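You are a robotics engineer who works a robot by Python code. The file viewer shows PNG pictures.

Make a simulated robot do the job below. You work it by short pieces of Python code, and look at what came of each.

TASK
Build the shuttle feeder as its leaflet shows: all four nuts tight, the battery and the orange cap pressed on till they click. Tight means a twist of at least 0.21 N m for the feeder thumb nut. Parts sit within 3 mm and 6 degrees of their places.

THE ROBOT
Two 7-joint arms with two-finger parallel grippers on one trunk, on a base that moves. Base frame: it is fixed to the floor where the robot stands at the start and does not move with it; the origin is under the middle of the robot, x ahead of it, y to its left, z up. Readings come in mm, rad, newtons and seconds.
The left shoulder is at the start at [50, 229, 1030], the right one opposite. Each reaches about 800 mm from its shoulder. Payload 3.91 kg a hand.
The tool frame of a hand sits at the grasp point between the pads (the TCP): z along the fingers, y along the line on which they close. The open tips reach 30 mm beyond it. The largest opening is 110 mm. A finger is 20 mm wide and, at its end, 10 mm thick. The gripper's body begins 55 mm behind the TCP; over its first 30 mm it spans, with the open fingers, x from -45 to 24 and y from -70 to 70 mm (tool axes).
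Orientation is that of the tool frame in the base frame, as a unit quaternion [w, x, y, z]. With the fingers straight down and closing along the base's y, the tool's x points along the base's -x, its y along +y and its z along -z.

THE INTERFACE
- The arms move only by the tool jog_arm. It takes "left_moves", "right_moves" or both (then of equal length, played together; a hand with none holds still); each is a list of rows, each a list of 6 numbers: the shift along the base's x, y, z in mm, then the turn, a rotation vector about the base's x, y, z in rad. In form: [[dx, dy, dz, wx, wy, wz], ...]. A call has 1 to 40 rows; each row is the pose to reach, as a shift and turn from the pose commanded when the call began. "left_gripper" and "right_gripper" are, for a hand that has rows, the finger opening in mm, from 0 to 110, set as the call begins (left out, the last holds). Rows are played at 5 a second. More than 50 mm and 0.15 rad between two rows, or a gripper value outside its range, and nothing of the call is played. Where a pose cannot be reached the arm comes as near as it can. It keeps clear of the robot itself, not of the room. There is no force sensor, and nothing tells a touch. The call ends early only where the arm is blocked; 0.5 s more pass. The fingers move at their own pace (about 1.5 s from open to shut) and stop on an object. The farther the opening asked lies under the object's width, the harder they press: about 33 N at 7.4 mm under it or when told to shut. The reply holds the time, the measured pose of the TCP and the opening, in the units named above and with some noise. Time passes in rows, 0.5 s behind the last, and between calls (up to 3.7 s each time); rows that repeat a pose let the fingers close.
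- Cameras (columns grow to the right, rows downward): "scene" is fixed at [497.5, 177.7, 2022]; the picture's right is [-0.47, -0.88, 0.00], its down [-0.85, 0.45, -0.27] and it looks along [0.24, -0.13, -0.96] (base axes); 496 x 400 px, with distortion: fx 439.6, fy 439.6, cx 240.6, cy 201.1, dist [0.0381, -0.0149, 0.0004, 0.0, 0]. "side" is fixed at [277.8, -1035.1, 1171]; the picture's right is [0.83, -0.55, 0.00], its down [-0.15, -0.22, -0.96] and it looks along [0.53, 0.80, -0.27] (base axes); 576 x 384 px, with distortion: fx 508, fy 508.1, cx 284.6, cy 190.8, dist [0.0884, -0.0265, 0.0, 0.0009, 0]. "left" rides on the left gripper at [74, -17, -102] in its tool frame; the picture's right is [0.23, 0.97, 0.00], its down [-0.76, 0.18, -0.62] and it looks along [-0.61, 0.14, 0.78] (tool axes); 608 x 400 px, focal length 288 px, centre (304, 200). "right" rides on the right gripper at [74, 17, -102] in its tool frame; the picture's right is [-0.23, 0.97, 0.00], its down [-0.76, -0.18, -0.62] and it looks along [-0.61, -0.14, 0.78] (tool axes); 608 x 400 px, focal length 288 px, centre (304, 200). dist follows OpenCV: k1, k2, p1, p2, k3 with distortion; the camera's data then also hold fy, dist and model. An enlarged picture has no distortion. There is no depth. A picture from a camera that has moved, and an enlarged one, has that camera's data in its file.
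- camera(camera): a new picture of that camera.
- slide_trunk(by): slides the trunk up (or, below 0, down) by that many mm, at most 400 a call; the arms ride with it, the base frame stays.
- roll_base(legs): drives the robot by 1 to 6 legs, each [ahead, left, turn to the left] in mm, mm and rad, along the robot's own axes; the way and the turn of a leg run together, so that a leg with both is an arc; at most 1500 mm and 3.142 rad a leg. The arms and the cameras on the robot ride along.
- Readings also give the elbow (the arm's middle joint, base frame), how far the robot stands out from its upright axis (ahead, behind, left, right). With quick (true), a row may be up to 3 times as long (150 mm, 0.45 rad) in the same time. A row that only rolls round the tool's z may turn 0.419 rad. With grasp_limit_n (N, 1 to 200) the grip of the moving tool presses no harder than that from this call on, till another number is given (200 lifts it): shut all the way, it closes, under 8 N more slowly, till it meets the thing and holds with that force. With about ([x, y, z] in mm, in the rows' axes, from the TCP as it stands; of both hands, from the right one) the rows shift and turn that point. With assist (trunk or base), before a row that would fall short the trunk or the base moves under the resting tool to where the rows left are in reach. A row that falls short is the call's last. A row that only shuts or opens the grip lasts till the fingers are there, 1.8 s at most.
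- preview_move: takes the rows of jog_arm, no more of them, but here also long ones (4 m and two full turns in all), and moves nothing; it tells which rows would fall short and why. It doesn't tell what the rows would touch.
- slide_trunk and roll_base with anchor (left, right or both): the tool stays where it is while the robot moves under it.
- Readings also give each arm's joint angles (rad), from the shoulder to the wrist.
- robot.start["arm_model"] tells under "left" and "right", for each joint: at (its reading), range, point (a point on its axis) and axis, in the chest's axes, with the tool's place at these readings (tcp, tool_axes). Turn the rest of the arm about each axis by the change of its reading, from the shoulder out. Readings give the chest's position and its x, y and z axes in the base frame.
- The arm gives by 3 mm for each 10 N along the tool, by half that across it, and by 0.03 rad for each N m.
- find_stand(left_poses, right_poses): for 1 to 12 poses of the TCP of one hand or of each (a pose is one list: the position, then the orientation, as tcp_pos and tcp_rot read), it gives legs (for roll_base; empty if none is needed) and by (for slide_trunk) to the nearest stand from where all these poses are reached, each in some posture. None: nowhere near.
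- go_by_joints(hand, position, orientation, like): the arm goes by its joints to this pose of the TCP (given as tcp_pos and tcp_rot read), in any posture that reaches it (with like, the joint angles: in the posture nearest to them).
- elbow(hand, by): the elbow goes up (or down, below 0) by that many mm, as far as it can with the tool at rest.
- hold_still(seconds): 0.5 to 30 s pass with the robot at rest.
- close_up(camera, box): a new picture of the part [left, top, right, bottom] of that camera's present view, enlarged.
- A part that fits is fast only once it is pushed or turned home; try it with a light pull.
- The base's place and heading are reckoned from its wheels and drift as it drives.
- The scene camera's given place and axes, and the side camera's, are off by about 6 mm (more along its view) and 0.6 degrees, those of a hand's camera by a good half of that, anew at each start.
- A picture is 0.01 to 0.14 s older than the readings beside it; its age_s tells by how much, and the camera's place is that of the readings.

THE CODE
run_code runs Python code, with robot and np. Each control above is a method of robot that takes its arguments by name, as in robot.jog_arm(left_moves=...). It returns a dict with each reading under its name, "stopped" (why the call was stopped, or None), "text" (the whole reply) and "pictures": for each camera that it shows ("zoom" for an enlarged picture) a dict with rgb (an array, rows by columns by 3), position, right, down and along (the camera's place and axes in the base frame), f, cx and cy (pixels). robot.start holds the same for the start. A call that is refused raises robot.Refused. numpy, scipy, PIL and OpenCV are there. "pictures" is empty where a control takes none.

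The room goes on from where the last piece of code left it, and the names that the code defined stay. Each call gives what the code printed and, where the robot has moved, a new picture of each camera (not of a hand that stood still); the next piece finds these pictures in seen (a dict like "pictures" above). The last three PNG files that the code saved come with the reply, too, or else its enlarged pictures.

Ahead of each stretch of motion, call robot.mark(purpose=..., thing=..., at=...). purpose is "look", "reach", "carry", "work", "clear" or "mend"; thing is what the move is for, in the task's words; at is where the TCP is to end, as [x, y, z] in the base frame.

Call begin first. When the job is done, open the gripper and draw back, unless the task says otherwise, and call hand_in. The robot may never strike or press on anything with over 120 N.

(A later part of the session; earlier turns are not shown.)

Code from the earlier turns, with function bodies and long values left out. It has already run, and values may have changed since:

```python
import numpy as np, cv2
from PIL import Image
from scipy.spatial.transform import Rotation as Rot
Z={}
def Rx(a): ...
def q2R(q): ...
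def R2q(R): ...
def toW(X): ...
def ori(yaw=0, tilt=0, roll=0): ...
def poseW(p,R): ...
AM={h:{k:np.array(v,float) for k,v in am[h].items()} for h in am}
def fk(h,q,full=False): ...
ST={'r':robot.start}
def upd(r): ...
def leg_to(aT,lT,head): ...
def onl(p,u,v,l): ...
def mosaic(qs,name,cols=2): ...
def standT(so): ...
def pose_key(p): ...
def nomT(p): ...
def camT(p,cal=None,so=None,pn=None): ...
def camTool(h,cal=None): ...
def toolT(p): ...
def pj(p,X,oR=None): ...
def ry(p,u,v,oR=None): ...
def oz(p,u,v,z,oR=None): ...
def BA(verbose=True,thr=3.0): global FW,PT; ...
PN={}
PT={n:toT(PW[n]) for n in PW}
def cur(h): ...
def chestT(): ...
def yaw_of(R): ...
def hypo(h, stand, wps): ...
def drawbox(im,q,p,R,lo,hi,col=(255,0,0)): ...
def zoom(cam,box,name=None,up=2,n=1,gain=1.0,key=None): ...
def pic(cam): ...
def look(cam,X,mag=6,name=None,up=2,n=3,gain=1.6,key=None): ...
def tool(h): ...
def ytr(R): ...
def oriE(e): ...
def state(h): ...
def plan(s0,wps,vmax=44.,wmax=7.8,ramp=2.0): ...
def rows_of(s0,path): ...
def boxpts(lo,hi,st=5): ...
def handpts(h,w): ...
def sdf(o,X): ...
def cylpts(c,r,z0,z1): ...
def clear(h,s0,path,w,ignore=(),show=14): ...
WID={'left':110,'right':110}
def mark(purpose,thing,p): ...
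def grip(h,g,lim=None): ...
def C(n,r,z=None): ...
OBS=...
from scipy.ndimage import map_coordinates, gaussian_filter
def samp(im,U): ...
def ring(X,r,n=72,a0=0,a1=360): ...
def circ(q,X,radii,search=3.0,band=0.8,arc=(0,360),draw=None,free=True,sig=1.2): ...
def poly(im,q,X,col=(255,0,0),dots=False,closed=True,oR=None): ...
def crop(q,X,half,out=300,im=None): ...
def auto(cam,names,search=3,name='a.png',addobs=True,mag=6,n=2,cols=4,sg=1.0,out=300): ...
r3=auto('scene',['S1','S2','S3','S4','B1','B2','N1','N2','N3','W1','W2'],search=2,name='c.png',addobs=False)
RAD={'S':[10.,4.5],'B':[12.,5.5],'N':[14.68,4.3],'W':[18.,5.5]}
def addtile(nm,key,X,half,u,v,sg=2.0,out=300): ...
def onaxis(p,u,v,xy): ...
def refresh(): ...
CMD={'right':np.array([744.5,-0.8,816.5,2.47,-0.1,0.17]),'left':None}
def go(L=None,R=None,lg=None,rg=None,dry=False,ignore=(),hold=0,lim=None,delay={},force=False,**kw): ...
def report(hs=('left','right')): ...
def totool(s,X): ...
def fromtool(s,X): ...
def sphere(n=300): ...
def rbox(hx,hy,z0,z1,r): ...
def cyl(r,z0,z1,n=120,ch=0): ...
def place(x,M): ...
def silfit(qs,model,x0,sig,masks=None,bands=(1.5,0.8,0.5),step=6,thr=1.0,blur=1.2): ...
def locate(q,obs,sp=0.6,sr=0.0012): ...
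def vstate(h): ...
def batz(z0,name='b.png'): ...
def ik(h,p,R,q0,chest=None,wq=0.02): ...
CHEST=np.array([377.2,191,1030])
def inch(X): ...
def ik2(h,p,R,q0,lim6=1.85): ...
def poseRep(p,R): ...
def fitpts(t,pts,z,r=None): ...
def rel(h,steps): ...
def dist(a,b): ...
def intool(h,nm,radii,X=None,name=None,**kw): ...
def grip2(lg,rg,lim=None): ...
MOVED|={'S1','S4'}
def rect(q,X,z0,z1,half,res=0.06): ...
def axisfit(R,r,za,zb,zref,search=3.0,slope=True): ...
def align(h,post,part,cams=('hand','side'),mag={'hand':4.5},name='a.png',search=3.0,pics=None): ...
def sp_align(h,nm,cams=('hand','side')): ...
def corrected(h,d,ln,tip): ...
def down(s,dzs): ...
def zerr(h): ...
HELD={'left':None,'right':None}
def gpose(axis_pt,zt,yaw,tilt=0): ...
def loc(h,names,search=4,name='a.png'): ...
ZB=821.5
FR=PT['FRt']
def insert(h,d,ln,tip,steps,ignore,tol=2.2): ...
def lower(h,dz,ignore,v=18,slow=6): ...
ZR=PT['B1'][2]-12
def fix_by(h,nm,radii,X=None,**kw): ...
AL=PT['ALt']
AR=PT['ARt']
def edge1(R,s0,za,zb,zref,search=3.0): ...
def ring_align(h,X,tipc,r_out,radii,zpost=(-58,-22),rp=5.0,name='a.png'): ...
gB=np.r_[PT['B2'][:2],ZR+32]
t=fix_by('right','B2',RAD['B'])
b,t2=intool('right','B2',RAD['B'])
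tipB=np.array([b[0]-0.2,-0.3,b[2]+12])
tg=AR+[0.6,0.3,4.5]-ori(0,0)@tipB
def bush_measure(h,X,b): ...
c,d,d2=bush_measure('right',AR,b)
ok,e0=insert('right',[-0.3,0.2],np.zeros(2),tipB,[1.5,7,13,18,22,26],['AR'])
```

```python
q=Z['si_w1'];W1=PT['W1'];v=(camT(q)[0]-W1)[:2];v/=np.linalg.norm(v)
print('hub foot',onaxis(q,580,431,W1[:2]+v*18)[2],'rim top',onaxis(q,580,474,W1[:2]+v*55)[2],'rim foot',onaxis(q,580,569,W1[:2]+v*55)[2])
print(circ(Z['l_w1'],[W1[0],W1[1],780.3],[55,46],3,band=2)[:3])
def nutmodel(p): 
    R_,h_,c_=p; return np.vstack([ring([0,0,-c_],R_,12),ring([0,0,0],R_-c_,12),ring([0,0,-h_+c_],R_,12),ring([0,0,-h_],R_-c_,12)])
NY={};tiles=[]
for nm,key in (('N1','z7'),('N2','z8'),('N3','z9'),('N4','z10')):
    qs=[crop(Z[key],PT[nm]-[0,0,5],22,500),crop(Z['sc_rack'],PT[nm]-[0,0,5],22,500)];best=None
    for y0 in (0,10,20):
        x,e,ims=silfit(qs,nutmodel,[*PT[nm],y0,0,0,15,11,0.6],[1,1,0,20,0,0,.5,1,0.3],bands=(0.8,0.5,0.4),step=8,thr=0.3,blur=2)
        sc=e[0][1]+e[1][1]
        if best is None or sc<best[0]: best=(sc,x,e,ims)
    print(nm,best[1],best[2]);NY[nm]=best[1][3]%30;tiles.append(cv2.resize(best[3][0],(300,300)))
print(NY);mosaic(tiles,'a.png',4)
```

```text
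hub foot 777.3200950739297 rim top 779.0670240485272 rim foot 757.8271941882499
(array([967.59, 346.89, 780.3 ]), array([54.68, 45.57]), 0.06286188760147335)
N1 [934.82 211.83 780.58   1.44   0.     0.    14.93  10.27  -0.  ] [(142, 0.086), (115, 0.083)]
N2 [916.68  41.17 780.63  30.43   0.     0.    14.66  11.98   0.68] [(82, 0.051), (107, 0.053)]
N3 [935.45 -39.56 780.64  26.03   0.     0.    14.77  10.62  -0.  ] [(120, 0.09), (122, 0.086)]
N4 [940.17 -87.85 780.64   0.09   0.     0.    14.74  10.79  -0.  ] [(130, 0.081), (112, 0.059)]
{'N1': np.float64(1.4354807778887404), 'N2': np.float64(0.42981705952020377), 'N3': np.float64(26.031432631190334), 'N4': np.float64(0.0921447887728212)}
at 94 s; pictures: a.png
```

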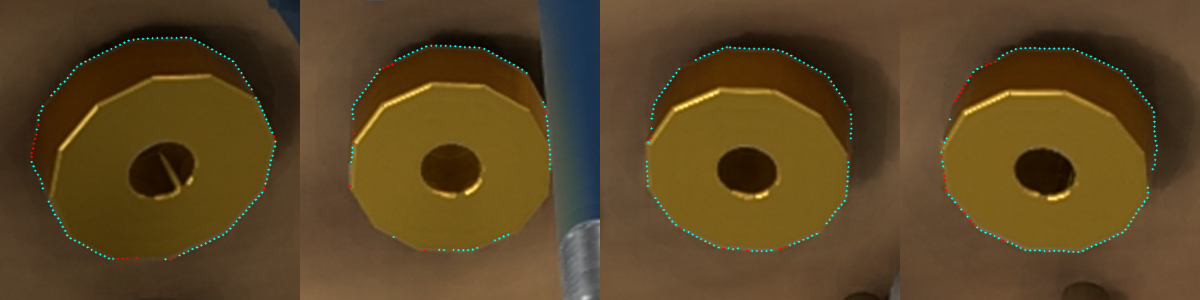

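```python
ZT=757.5;OBS['table']=('b',915,150,350,1500,ZT,0);OBS['base']=('b',734.4,188.8,129,149,ZB,0)
HELD['right']=None;OBS['ARb']=('c',AR[0],AR[1],12,833.5)
W2=np.r_[onaxis(Z['z28'],*pj(Z['z28'],oz(Z['z28'],*r3['W2'][2],793.5)),oz(Z['z28'],*r3['W2'][2],793.5))];PT['W2']=oz(Z['z28'],*r3['W2'][2],W1[2]);W2=PT['W2'];print(W1,W2)
for n,w in (('W1',W1),('W2',W2)): OBS[n]=('c',w[0],w[1],55,779.5);OBS[n+'h']=('c',w[0],w[1],18,793.5)
def intool(h,nm,radii,X=None,name=None,mag=6,**kw):
    X=PT[nm] if X is None else X; q=look(h,X,mag,None,2,2,1.4); st=state(h)
    c,rr,e,uv=circ(q,X,radii,kw.pop('search',3),**kw); o=camT(q)[0]; k=radii[0]/rr[0]; c2=o+(c-o)*k
    t=crop(q,c,radii[0]*1.3,400); [poly(t['rgb'],t,ring(c,x,24),dots=True) for x in rr]
    print(h,nm,'tool',totool(st,c2),'rr',rr,'e %.3f'%e); return totool(st,c2),t
t=fix_by('left','W1',[18.,5.55],mag=5)
c=CMD['right'];gN=np.r_[PT['N3'][:2],ZR+4+30.5]
mark('reach','wheel',np.r_[W1[:2],810.5]);WID['right']=38
r=go(L=[(np.r_[W1[:2],810.5],-180,dict(v=16))],R=[([c[0],c[1],945],0,0,dict(r=30)),([800,-5,965],5,dict(r=45)),(gN+[0,0,130],11,dict(r=45)),(gN+[0,0,25],11)],rg=38,delay={'right':2,'left':11},ignore=['W1'])
b,t2=intool('left','W1',[18.,5.55],mag=4);mosaic([t,t2],'a.png')
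```

```text
[968.19 346.6  793.52] [1154.06  292.34  793.52]
left W1 tool [-0.61  0.64 56.42] rr [17.95  5.58] e 0.016
true - commanded [ 0.44  0.62 -0.06 -0.09 -0.17 -0.02]
left 15 rows; near: {'finger/W1h': (8.9, 13.5)}
right 16 rows; near: {'finger/base': (3.2, 0.0), 'finger/AR': (12.8, 4.5), 'finger/ARb': (6.6, 0.0)}
left at [ 966.85  346.18  809.38 -180.06   -0.03   -0.05] err [-1.34 -0.42 -1.12 -0.06 -0.03 -0.05] tcp err [-2.29  0.05 -0.67] w 54.3 q [ 1.66  0.37 -1.86  1.07  1.77 -1.39 -2.47] elbow [ 726.  515. 1051.]
right at [933.93 -40.94 824.38  11.15   0.48   0.22] err [-1.39 -1.46 -0.67  0.15  0.48  0.22] tcp err [-0.13 -1.24 -2.62] w 37.6 q [ 1.71  0.64 -1.85  1.32 -1.42  1.4  -2.68] elbow [ 695. -207. 1060.]
t 98.3 stopped None chest [ 381.94  190.89 1029.6 ]
left W1 tool [-0.35 -0.54 17.03] rr [17.82  5.54] e 0.022
at 98 s; pictures: scene, right, left, side, a.png
```

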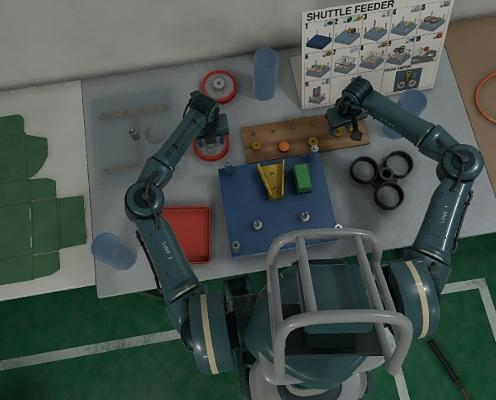

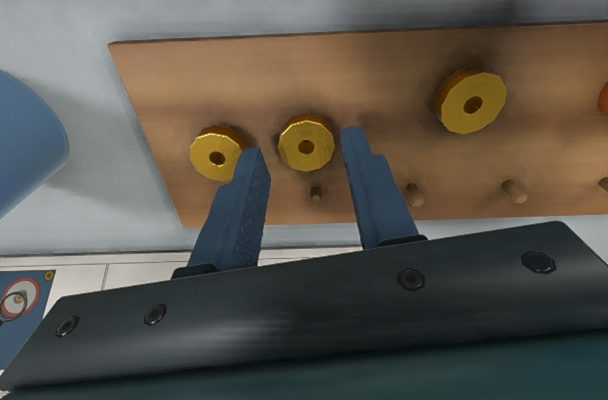

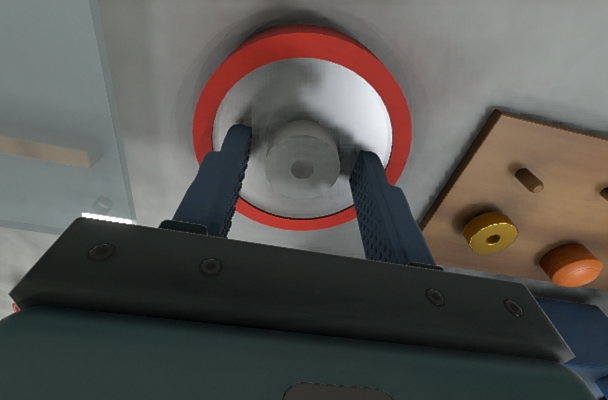

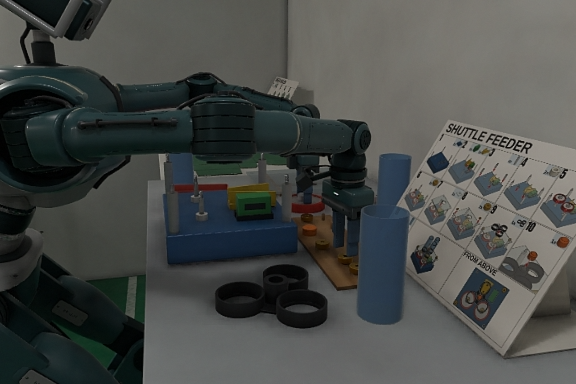

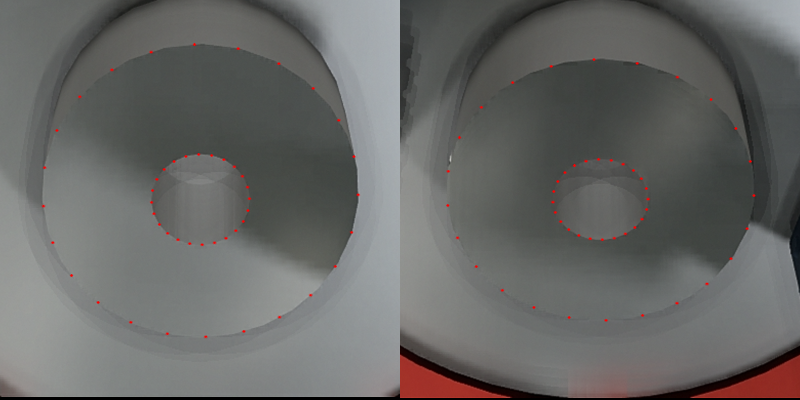

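```python
tipW=np.array([b[0],0,b[2]+36]);bW=b.copy()
tg=AL+[-1.0,0,4.5]-ori(-180,0)@tipW;print(tg)
mark('carry','wheel',tg)
grip('left',0)
HELD['left']=np.vstack([cylpts(b,55,b[2]+14,b[2]+36),cylpts(b,30,b[2]+35,b[2]+36)]);del OBS['W1'],OBS['W1h']
c=CMD['left']
r=go(L=[([c[0],c[1],985],-180,dict(r=45)),([790,290,990],-180,dict(r=30)),([tg[0],tg[1],980],-180,dict(r=25)),(tg,-180,0,dict(v=14))],ignore=['table'])
look('scene',AL+[0,0,20],6,'a.png',2,3,1.6,'sc_wl');look('side',AL,6,'b.png',2,3,1.9,'si_wl');
```

```text
[678.82 254.92 940.96]
width 35.5 t 99.0 None
left 15 rows; near: {}
left at [ 675.96  256.14  940.98 -180.05   -0.14   -0.13] err [-2.86  1.23  0.03 -0.05 -0.14 -0.13] tcp err [-2.77  1.04  0.34] w 35.5 q [ 2.09  0.5  -1.7   2.19  2.02 -1.42 -1.52] elbow [ 677.  552. 1171.]
t 102.5 stopped None chest [ 382.04  190.92 1028.9 ]
at 102 s; pictures: scene, left, side, a.png, b.png
```

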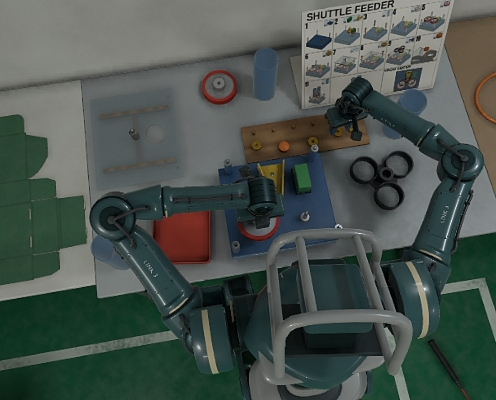

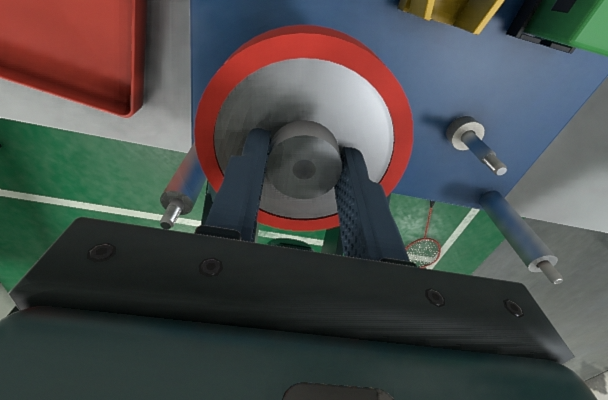

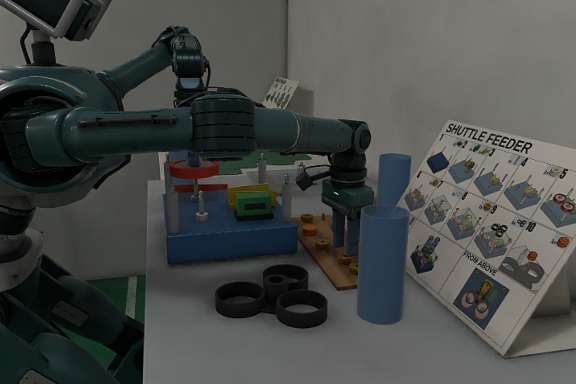

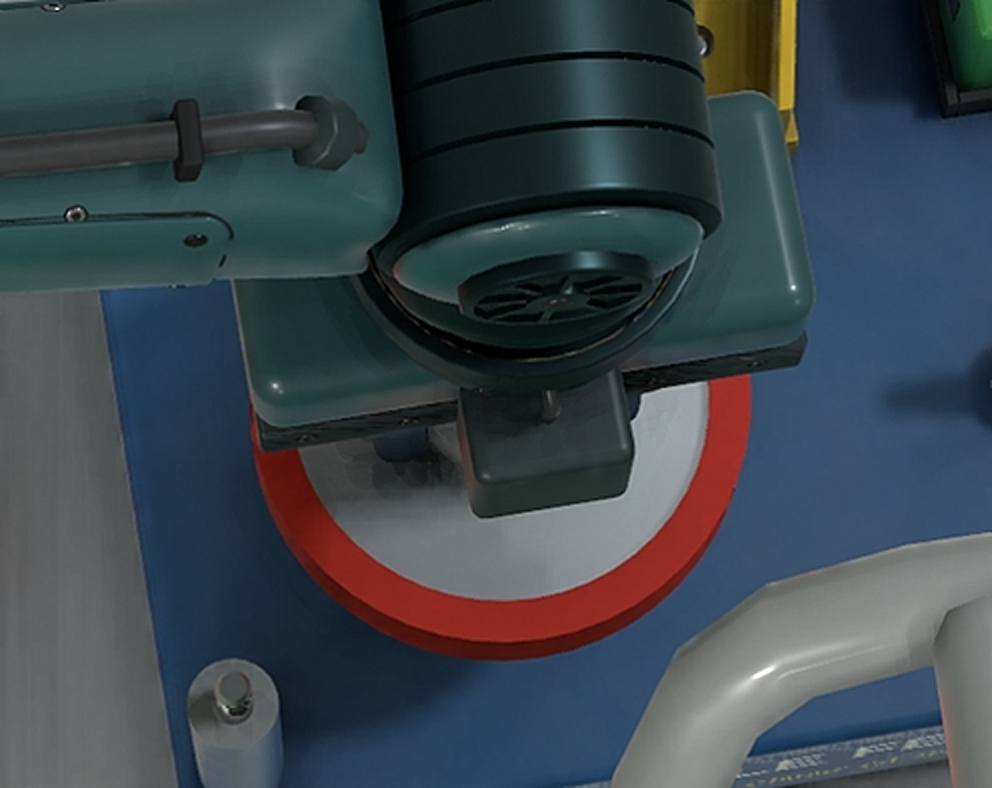

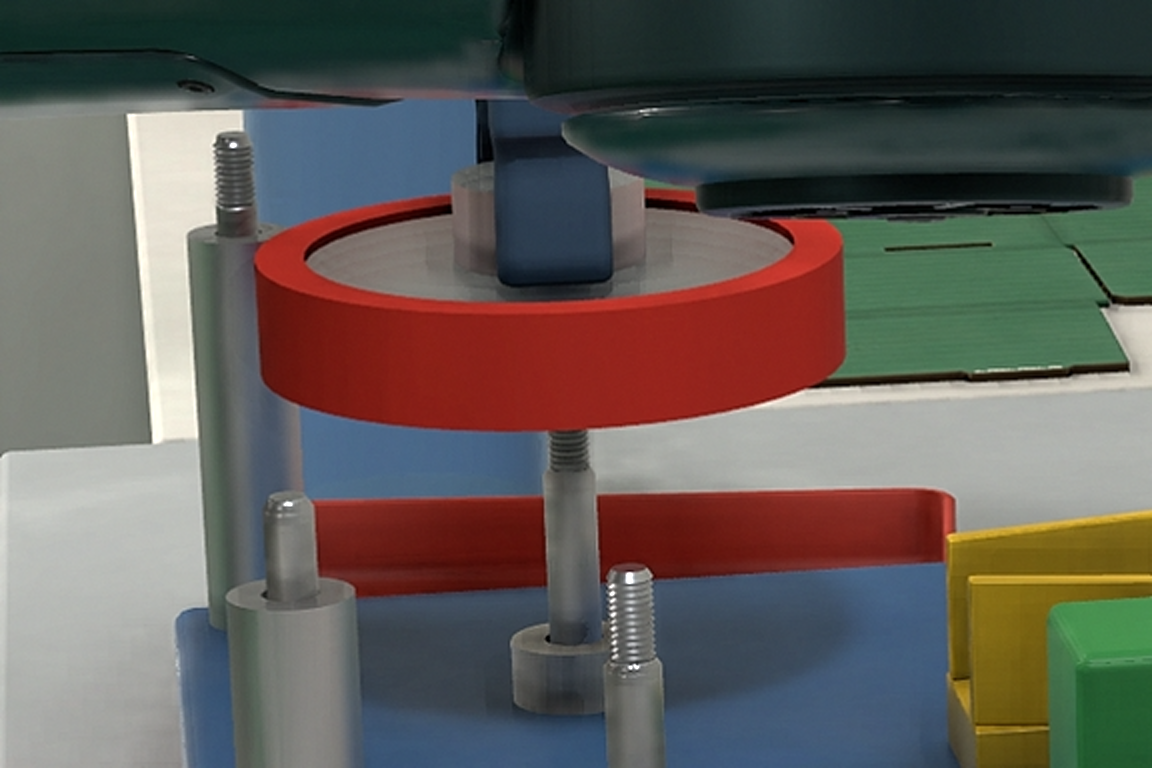

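```python
WH=cyl(54.95,0,22,180)
def redmask(q,thr=1.5):
    im=gaussian_filter(q['rgb'].astype(np.float32),(1.5,1.5,0))
    def m(S,N):
        a=samp(im,S-N*14); return (a[:,0]>thr*a[:,1])&(a[:,0]>40)
    return m
st=state('left');x0=fromtool(st,tipW);print(x0)
qs=[Z['sc_wl'],Z['si_wl']]
x,e,ims=silfit(qs,WH,[*x0,0,0,0],[3,3,3,0,1,1],masks=[lambda S,N:redmask(qs[0])(S,N)&(S[:,1]>440),lambda S,N:redmask(qs[1])(S,N)&(S[:,1]>245)],bands=(3,1.5,0.7))
print('wheel bottom centre',x,e,'minus axle',x[:3]-AL);mosaic([cv2.resize(i,(600,440)) for i in ims],'a.png')
R=rect(qs[1],AL,AL[2]-50,AL[2]+25,20);print('axle in side',axisfit(R,5,AL[2]-45,AL[2]-20,AL[2],2)[:4])
RAD['FLt']=[2.95];RAD['ARt']=[2.95];RAD['ALt']=[2.95];RAD['BRt']=[2.95]
R_=auto('left',['FLt','ARt'],3.5,'b.png',addobs=False,cols=2);locate(Z[R_['FLt'][0]],[(Z[k],PT[n],uv) for n,(k,c,uv) in R_.items()],sp=1.5,sr=0.002)
b2,t2=intool('left','held',[17.9,5.55],X=fromtool(state('left'),bW),mag=4);print('by hand camera',fromtool(state('left'),b2+[0,0,36])-AL)
```

```text
[675.74 256.27 887.96]
wheel bottom centre [677.71 254.92 888.75   0.    -0.02   0.01] [(118, 0.03), (142, 0.021)] minus axle [-1.76  0.01  5.31]
axle in side (np.float64(-0.15602694644312043), np.float64(-0.09805922691177128), np.float64(5.031507892438091), 0.028274233847608077)
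left FLt z68 d [-1.59  1.07] r [2.94] e 0.015
left ARt z69 d [-1.51  1.72] r [2.96] e 0.012
pose fix [ 1.75 -1.07  0.33] [-0.07 -0.02 -0.03] res [-0.   -0.01  0.    0.01]
left held tool [ 0.03  0.24 16.48] rr [17.98  5.59] e 0.018
by hand camera [-1.56 -0.13  5.4 ]
at 102 s; pictures: a.png, b.png
```

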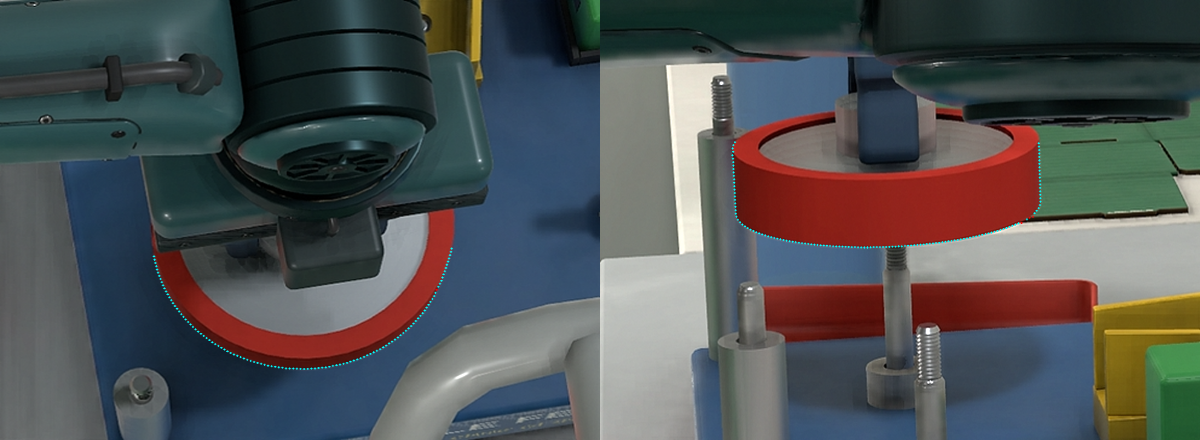

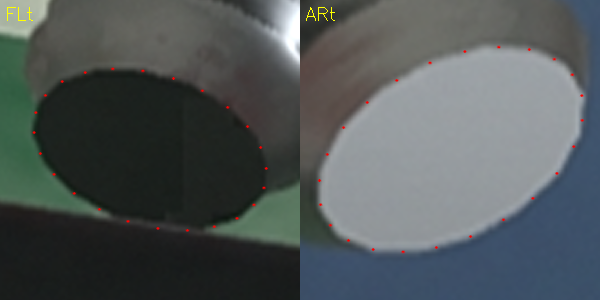

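```python
PN.pop(pose_key(pic('left')),None)
ok,e0=insert('left',[-1.6,-0.05],np.zeros(2),tipW,[0.8,5,11,17,22,25,27.5],['AL'])
if ok:
    lower('left',888.8-833.5-27.5+0.6,['AL','base','ALb']);print(zerr('left')-e0)
q=look('side',AL-[0,0,20],6,None,2,3,1.9)
x,e,ims=silfit([q],WH,[AL[0],AL[1],833.5,0,0,0],[3,0,3,0,1,0],masks=[redmask(q)],bands=(3,1.5,0.7));print(x,e);Image.fromarray(ims[0]).save('a.png')
g2=np.r_[W2[:2],779.6]-ori(-187,-47)@np.array([-10,0,30.]);print(g2)
gA=g2-np.r_[W2[:2],ZT];print(gA)
```

```text
correction [ 1.6   0.05  0.    0.   -0.    0.  ]
left 7 rows; near: {}
left at [ 679.11  255.19  913.4  -179.95   -0.13   -0.14] err [-1.31  0.23 -0.06  0.05 -0.13 -0.14] tcp err [-2.12  0.6   1.04] w 35.5 q [ 2.04  0.49 -1.75  2.21  1.94 -1.38 -1.5 ] elbow [ 686.  549. 1152.]
t 104.2 stopped None chest [ 382.7   191.78 1029.1 ]
held up by 0.3
left 3 rows; near: {}
left at [ 678.13  255.39  885.71 -180.02    0.04   -0.14] err [-2.29  0.42  0.65 -0.02  0.04 -0.14] tcp err [-2.21 -0.38  1.54] w 35.5 q [ 2.    0.48 -1.8   2.23  1.86 -1.33 -1.48] elbow [ 693.  548. 1144.]
t 105.1 stopped None chest [ 382.57  191.84 1029.6 ]
0.9122154611994802
[680.01 254.92 833.34   0.    -0.01   0.  ] [(156, 0.023)]
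[1139.06  294.18  807.37]
[-15.01   1.84  49.87]
at 105 s; pictures: scene, left, side, a.png
```

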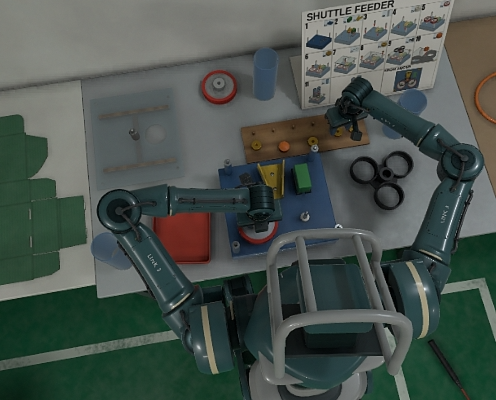

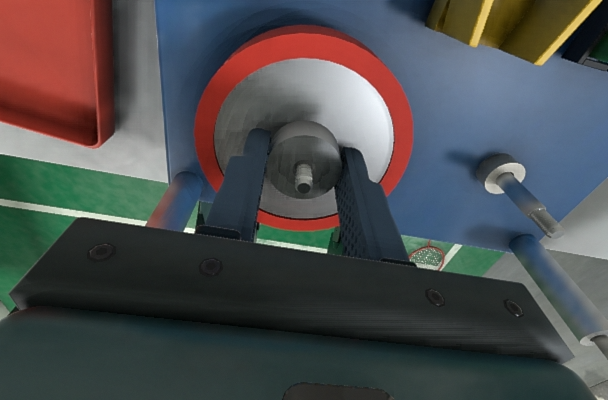

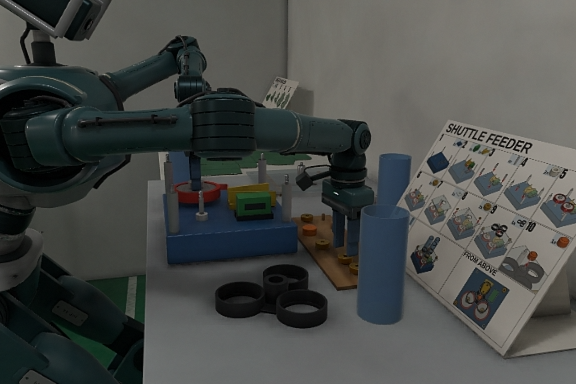

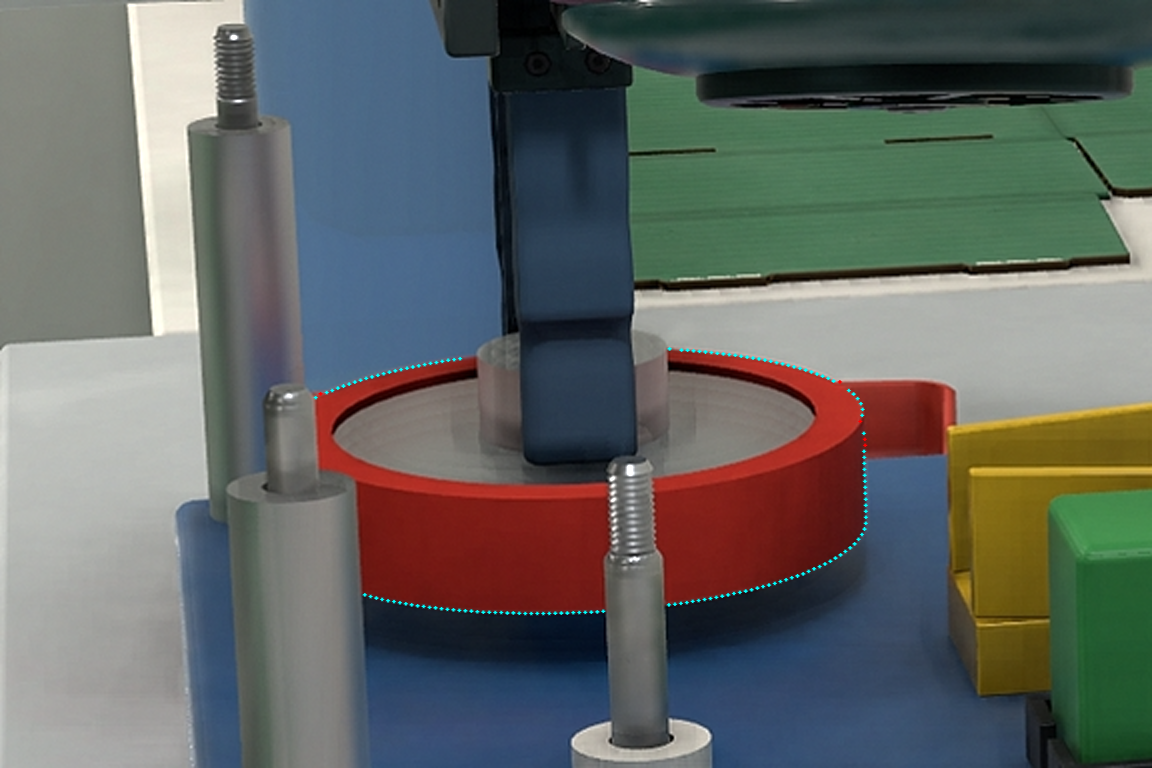

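```python
def prev(h,wps):
    s0=CMD[h]; P=np.vstack([np.r_[w[0],list(w[1:])+[0]*(4-len(w))] for w in wps]); return robot.preview_move(**{h+'_moves':rows_of(s0,P)})['text']
def track(h,path,q=None):
    """follow a path by least-norm steps, to guess the elbow"""
    q=np.array(ST['r'][h+'_joint angles']) if q is None else q.copy(); out=[]; lo,hi=AM[h]['range'].T
    for s in path:
        for it in range(12):
            P,Rt,pts,ax=fk(h,q,True); e=np.r_[(s[:3]-CHEST-P)/300,Rot.from_matrix(oriE(s[3:])@Rt.T).as_rotvec()]
            J=np.vstack([np.cross(ax,P-pts).T/300,ax.T]); dq=J.T@np.linalg.solve(J@J.T+1e-4*np.eye(6),e); q=np.clip(q+dq*min(1,0.2/np.abs(dq).max()),lo,hi)
        out.append((q.copy(),fk(h,q,True)[2]+CHEST,np.linalg.norm(e)))
    return out
def armclear(tr,show=45):
    res={}
    for i,(q,pts,e) in enumerate(tr):
        X=np.vstack([pts[1]+(pts[3]-pts[1])*t for t in np.linspace(0.1,1,14)]+[pts[3]+(pts[5]-pts[3])*t for t in np.linspace(0,1,14)])
        for k,o in OBS.items():
            d=sdf(o,X).min()-55
            if d<show and d<res.get(k,(99,))[0]: res[k]=(round(float(d)),i)
    return res
c=CMD['left']
for yw,tl,yp in ((-187,-47,-250),(-183,-47,-245),(-183,-47,-255)):
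    g2=np.r_[W2[:2],779.6]-ori(yw,tl)@np.array([-10,0,30.]); gp=np.r_[AR[:2],833.5+22.1]-ori(yp,tl)@np.array([-10,0,30.])
    w=[([c[0],c[1],975],-180,0),([900,320,985],-181,-20),(g2+[-25,3,110],yw,tl),(g2+[0,0,35],yw,tl),(g2,yw,tl),(g2+[0,0,30],yw,tl),([1000,280,990],yw-10,tl),([800,200,1000],yp+20,tl),(gp+[0,0,100],yp,tl),(gp+[0,0,55],yp,tl),(gp,yp,tl)]
    print(yw,tl,yp,prev('left',w))
    tr=track('left',plan(c,[x+(dict(r=1),) for x in w]));print(armclear(tr))
    for i in range(0,len(tr),7): print('   ',i,tr[i][0],tr[i][1][3].round(),round(tr[i][2],3))
    print('   end',tr[-1][0],tr[-1][1][3].round(),tr[-1][1][5].round())
```

```text
-187 -47 -250 every row is in reach
{'BL': (29, 15), 'BLs': (35, 15)}
    0 [ 2.02  0.49 -1.79  2.22  1.89 -1.34 -1.49] [ 684.  549. 1148.] 0.0
    7 [ 2.05  0.58 -1.77  1.7   1.68 -1.43 -2.06] [ 669.  573. 1151.] 0.0
    14 [ 1.59  0.17 -1.85  0.76  1.28 -0.7  -2.42] [ 736.  454. 1031.] 0.0
    21 [ 1.96  0.56 -1.81  1.65  1.28 -0.93 -2.23] [ 681.  569. 1129.] 0.0
    28 [ 2.03  0.59 -1.65  2.34  1.39 -0.79 -2.3 ] [ 669.  575. 1148.] 0.0
   end [ 1.77  0.49 -1.82  2.43  0.86 -0.79 -2.08] [ 705.  550. 1082.] [ 627.  268. 1013.]
-183 -47 -245 every row is in reach
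{'BL': (23, 15), 'BLs': (30, 15)}
    0 [ 2.02  0.49 -1.79  2.22  1.89 -1.34 -1.49] [ 684.  549. 1148.] 0.0
    7 [ 2.05  0.58 -1.77  1.7   1.68 -1.43 -2.06] [ 669.  573. 1151.] 0.0
    14 [ 1.6   0.14 -1.88  0.74  1.24 -0.73 -2.32] [ 737.  445. 1033.] 0.0
    21 [ 1.98  0.54 -1.83  1.66  1.24 -0.96 -2.13] [ 682.  563. 1135.] 0.0
    28 [ 2.07  0.56 -1.66  2.37  1.31 -0.84 -2.13] [ 669.  567. 1159.] 0.0
   end [ 1.8   0.45 -1.83  2.45  0.79 -0.86 -1.91] [ 708.  537. 1090.] [ 614.  263. 1013.]
-183 -47 -255 every row is in reach
{'BL': (30, 15), 'BLs': (39, 15)}
    0 [ 2.01  0.49 -1.79  2.22  1.89 -1.34 -1.49] [ 684.  549. 1147.] 0.0
    7 [ 2.05  0.58 -1.77  1.71  1.69 -1.44 -2.05] [ 668.  574. 1152.] 0.0
    14 [ 1.62  0.16 -1.88  0.79  1.23 -0.75 -2.3 ] [ 736.  451. 1041.] 0.0
    21 [ 1.97  0.52 -1.84  1.59  1.25 -0.96 -2.13] [ 686.  557. 1133.] 0.0
    28 [ 2.02  0.66 -1.68  2.26  1.5  -0.76 -2.49] [ 659.  594. 1140.] 0.0
   end [ 1.77  0.52 -1.82  2.4   0.96 -0.7  -2.25] [ 701.  558. 1081.] [ 639.  272. 1013.]
at 105 s; pictures: scene, side
```

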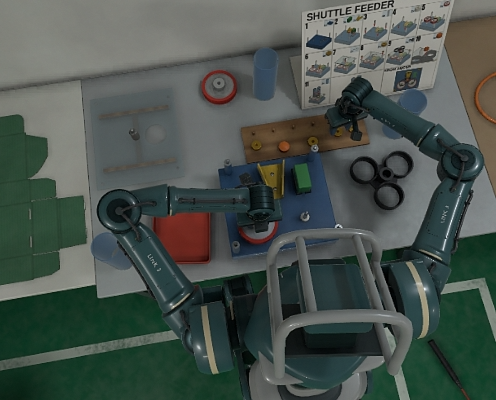

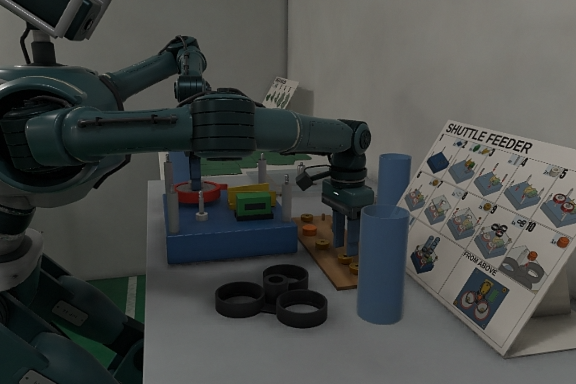

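```python
HELD['left']=None;OBS['ALw']=('c',AL[0],AL[1],55,855.5);OBS['ALh']=('c',AL[0],AL[1],18,869.5)
yw,tl,yp=-188,-47,-257
g2=np.r_[W2[:2],779.8]-ori(yw,tl)@np.array([-10,0,30.])
mark('reach','wheel',g2+[0,0,28]);WID['left']=54
r=go(L=[([c[0],c[1],975],-180,0,dict(r=30)),([900,325,990],-182,-22,dict(r=60)),(g2+[-25,3,110],yw,tl,dict(r=40)),(g2+[0,0,50],yw,tl,dict(r=10)),(g2+[0,0,28],yw,tl,dict(v=20))],lg=54,delay={'left':2})
t=fix_by('left','W2',[17.95,5.55],mag=5);mosaic([t],'a.png',1)
print(armclear(track('left',[CMD['left'],np.r_[g2,yw,tl,0]])))
look('side',W2,4,'b.png',2,2,1.8);
```

```text
left 19 rows; near: {'finger/ALw': (-0.4, 0.0), 'finger/ALh': (9.0, 0.0)}
Traceback (most recent call last):
  File "code79", line 5, in <module>
    r=go(L=[([c[0],c[1],975],-180,0,dict(r=30)),([900,325,990],-182,-22,dict(r=60)),(g2+[-25,3,110],yw,tl,dict(r=40)),(g2+[0,0,50],yw,tl,dict(r=10)),(g2+[0,0,28],yw,tl,dict(v=20))],lg=54,delay={'left':2})
RuntimeError: not played
at 105 s; pictures: scene, side
```

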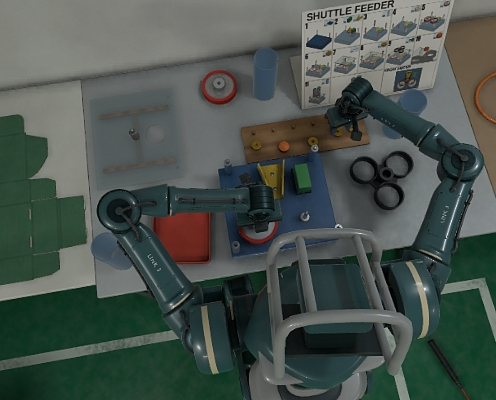

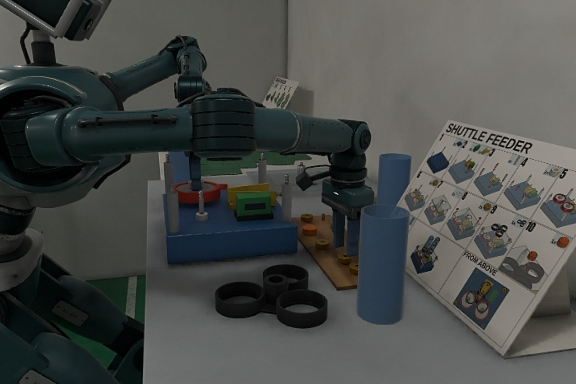

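```python
OBS['ALw']=('c',AL[0],AL[1],55,853.5)
r=go(L=[([c[0],c[1],975],-180,0,dict(r=30)),([900,325,990],-182,-22,dict(r=60)),(g2+[-25,3,110],yw,tl,dict(r=40)),(g2+[0,0,50],yw,tl,dict(r=10)),(g2+[0,0,28],yw,tl,dict(v=20))],lg=54,delay={'left':2})
t=fix_by('left','W2',[17.95,5.55],mag=5);mosaic([t],'a.png',1)
print(armclear(track('left',[CMD['left'],np.r_[g2,yw,tl,0]])))
look('side',W2,4,'b.png',2,2,1.8);
```

```text
left 19 rows; near: {'finger/ALw': (1.6, 0.0), 'finger/ALh': (9.0, 0.0)}
left at [1136.91  294.54  836.08 -188.18  -46.84   -0.14] err [-2.18  0.1   0.51 -0.18  0.16 -0.14] tcp err [-2.1   0.61  0.15] w 53.6 q [ 1.54  0.15 -1.82  0.71  1.27 -0.66 -2.47] elbow [ 740.  450. 1017.]
t 109.8 stopped None chest [ 381.78  191.68 1032.8 ]
left W2 tool [-18.81  -0.34  41.66] rr [17.99  5.57] e 0.016
true - commanded [-2.43 -0.05  0.16 -0.18  0.16 -0.14]
{'BL': (27, 1), 'BLs': (33, 1)}
at 110 s; pictures: scene, left, side, a.png, b.png
```

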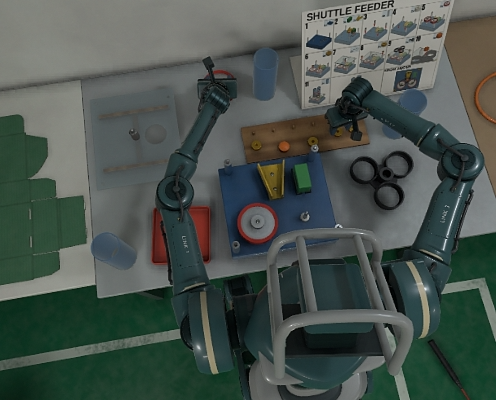

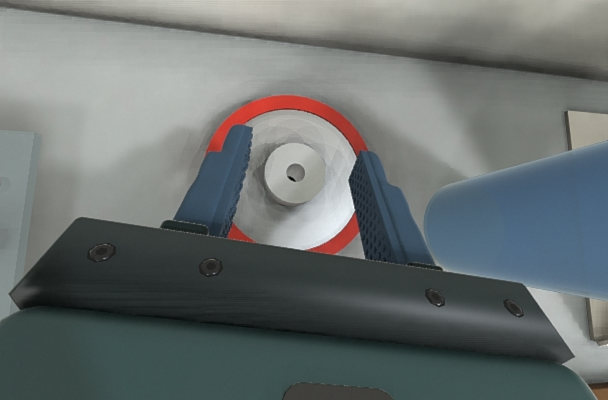

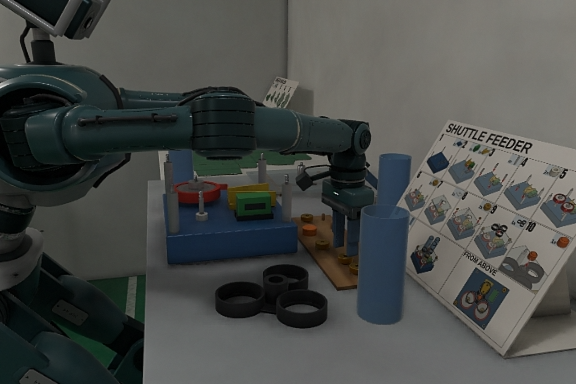

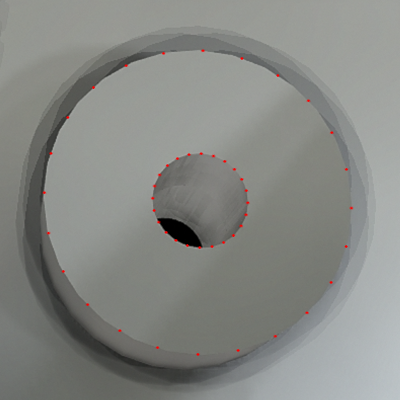

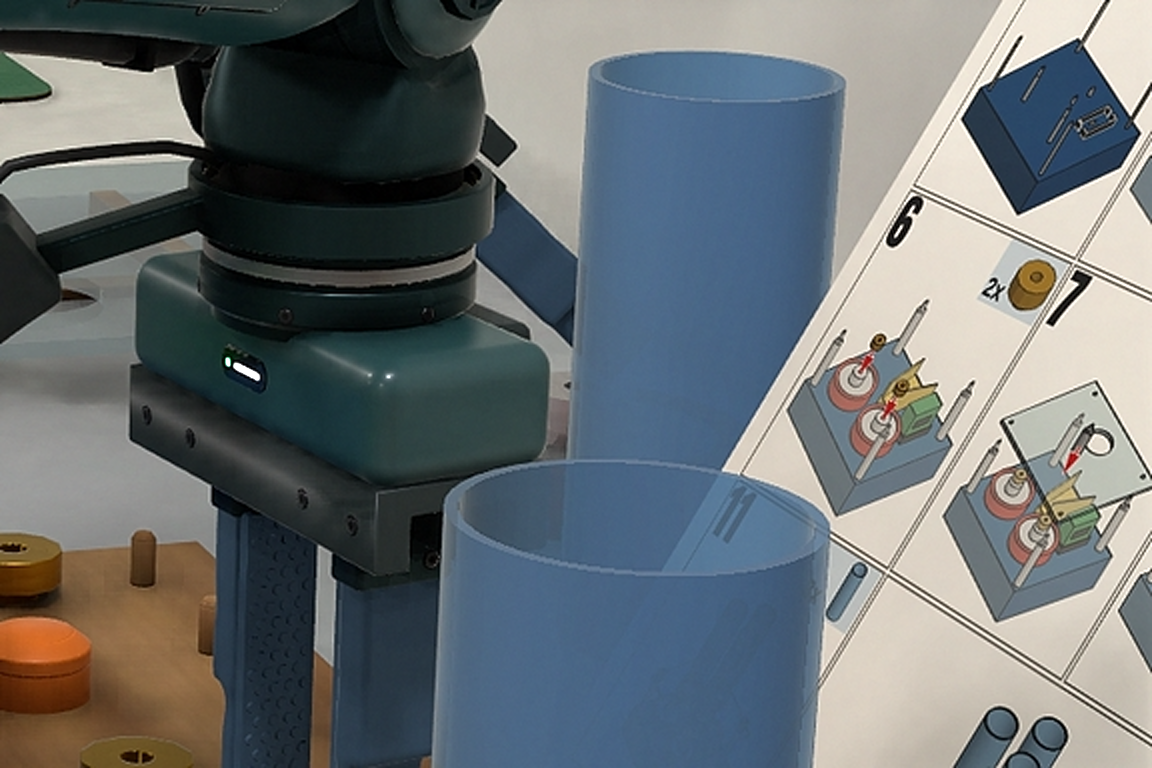

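```python
mark('reach','wheel',g2)
r=go(L=[(g2,yw,tl,dict(v=14))],ignore=['W2'])
b,t2=intool('left','W2',[17.95,5.55],mag=4.5);st=state('left');Rt=oriE(st[3:]);ax=Rt.T@[0,0,-1.]
off=Rt@(b-[-10,0,30]);print('hub top from the low fingertip corner',off);assert np.abs(off[:2]).max()<3 and 11<off[2]<15.8
bW=b.copy();tipW=b+ax*36;tipW[1]=0.2
tg=AR+[0,0,5.5]-ori(yp,tl)@tipW;print(tg)
mark('carry','wheel',tg)
grip('left',0)
HELD['left']=(np.vstack([cylpts([0,0],55,-36,-14),cylpts([0,0],30,-36,-35)])@Rt)+b;del OBS['W2'],OBS['W2h']
c=CMD['left']
r=go(L=[(c[:3]+[-3,0,60],yw,tl,dict(r=40)),([1010,280,995],yw-12,tl,dict(r=50)),([800,195,1000],yp+18,tl,dict(r=40)),([tg[0],tg[1],985],yp,tl,dict(r=25)),(tg,yp,tl,dict(v=14))],ignore=['table'])
look('scene',AR+[0,0,20],6,'a.png',2,3,1.6,'sc_wl');look('side',AR,6,'b.png',2,3,1.9,'si_wl');
```

```text
left 3 rows; near: {'finger/W2h': (8.8, 1.5)}
left at [1140.67  293.17  807.26 -188.26  -47.03   -0.13] err [ 1.58 -1.27 -0.31 -0.26 -0.03 -0.13] tcp err [ 0.25 -0.38  1.75] w 53.6 q [ 1.48  0.12 -1.81  0.63  1.26 -0.62 -2.5 ] elbow [ 742.  437. 1000.]
t 110.8 stopped None chest [ 381.78  191.68 1032.9 ]
left W2 tool [-0.12 -1.09 20.54] rr [17.9   5.54] e 0.017
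hub top from the low fingertip corner [-0.03  1.08 13.67]
[676.14 137.48 939.06]
width 33.0 t 111.6 None
left 19 rows; near: {}
left at [ 676.62  137.21  939.81 -257.04  -47.01   -0.11] err [ 0.48 -0.28  0.75 -0.04 -0.01 -0.11] tcp err [ 0.42 -1.44  0.  ] w 33.0 q [ 1.88  0.55 -1.69  2.37  1.28 -0.71 -2.43] elbow [ 695.  570. 1109.]
t 115.8 stopped None chest [ 381.34  190.79 1030.5 ]
at 116 s; pictures: scene, left, side, a.png, b.png
```

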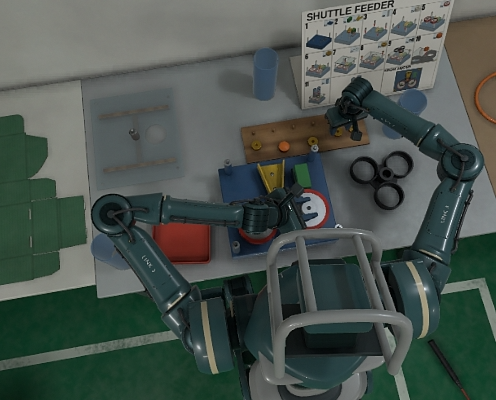

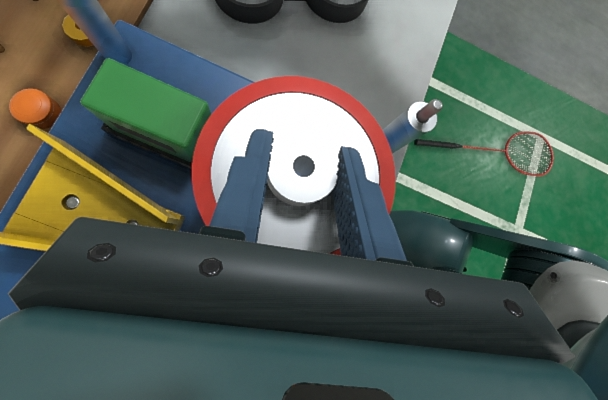

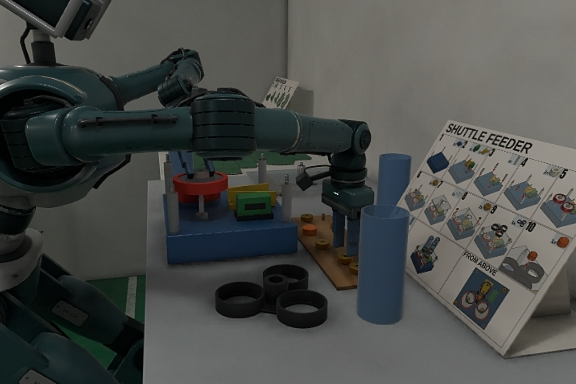

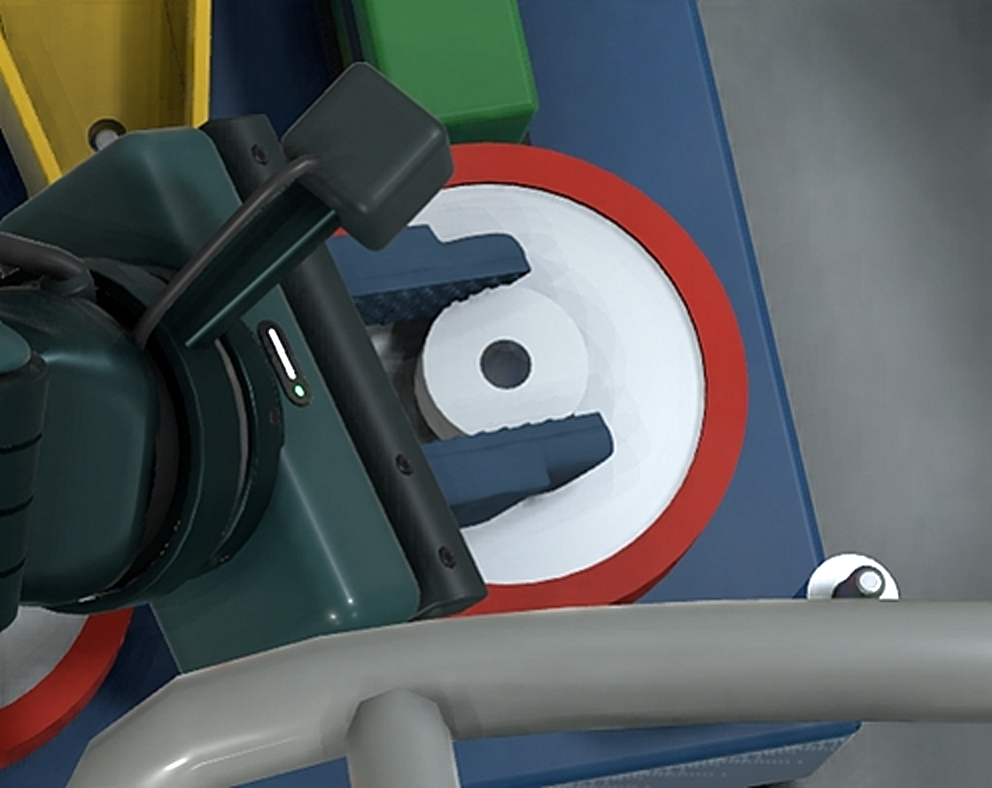

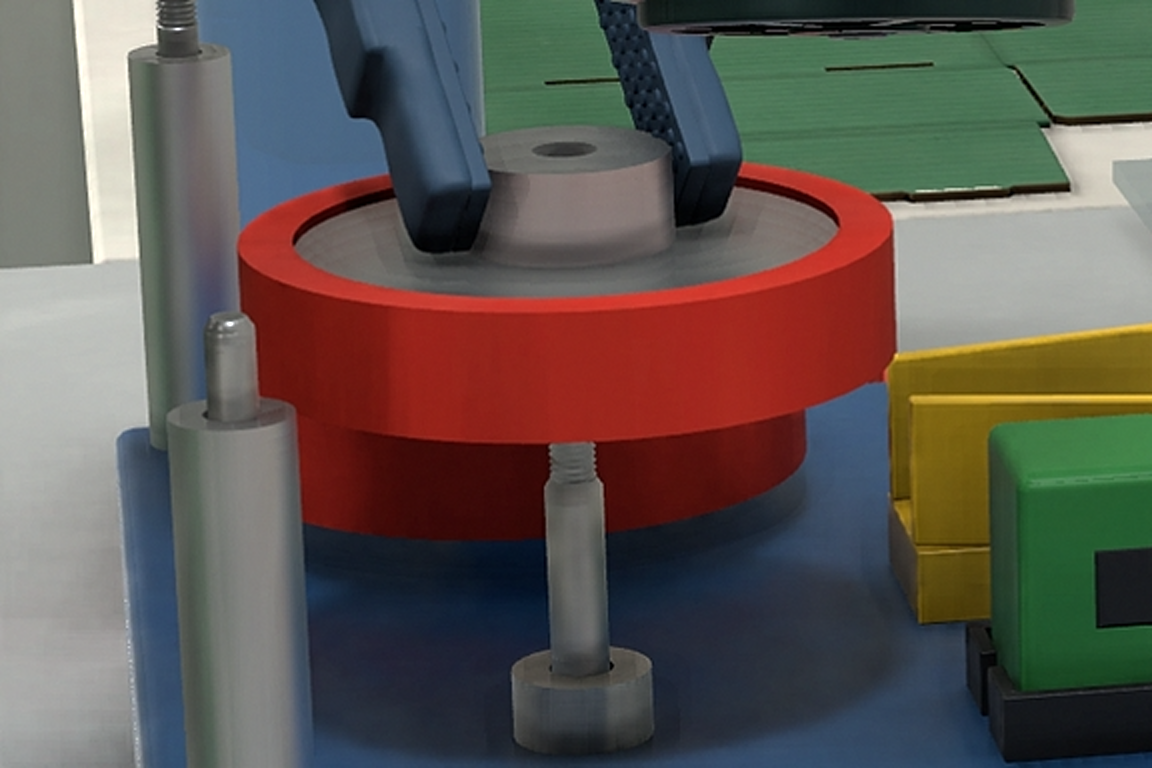

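```python
st=state('left');x0=fromtool(st,tipW);print(x0)
qs=[Z['sc_wl'],Z['si_wl']]
x,e,ims=silfit(qs,WH,[*x0,0,0,0],[3,3,3,0,2,2],masks=[lambda S,N:redmask(qs[0])(S,N)&(S[:,0]>470)&(S[:,1]<595),lambda S,N:redmask(qs[1])(S,N)&((S[:,1]<310)|(S[:,0]>310))],bands=(3,1.5,0.7))
print('wheel bottom centre',x,e,'minus axle',x[:3]-AR);mosaic([cv2.resize(i,(600,440)) for i in ims],'a.png')
R=rect(qs[1],AR,AR[2]-50,AR[2]+25,20);print('axle in side',axisfit(R,5,AR[2]-45,AR[2]-20,AR[2],2)[:4])
top=place(x,np.array([[0,0,36.]]))[0];print(top,circ(qs[0],top,[5.55],2)[:3])
print('FR in scene',circ(qs[0],FR,[2.6],1.5)[0]-FR)
```

```text
[679.85 122.63 889.71]
wheel bottom centre [680.12 123.74 889.18   0.    -0.03  -0.13] [(108, 0.03), (193, 0.026)] minus axle [0.82 0.84 5.72]
axle in side (np.float64(-0.04649123705045086), np.float64(0.07000084814370487), np.float64(5.017345056092168), 0.016779592070261612)
[680.1  123.82 925.18] (array([680.17, 123.81, 925.18]), array([5.53]), 0.01319237584410038)
FR in scene [-0.13 -0.19  0.  ]
at 116 s; pictures: a.png
```

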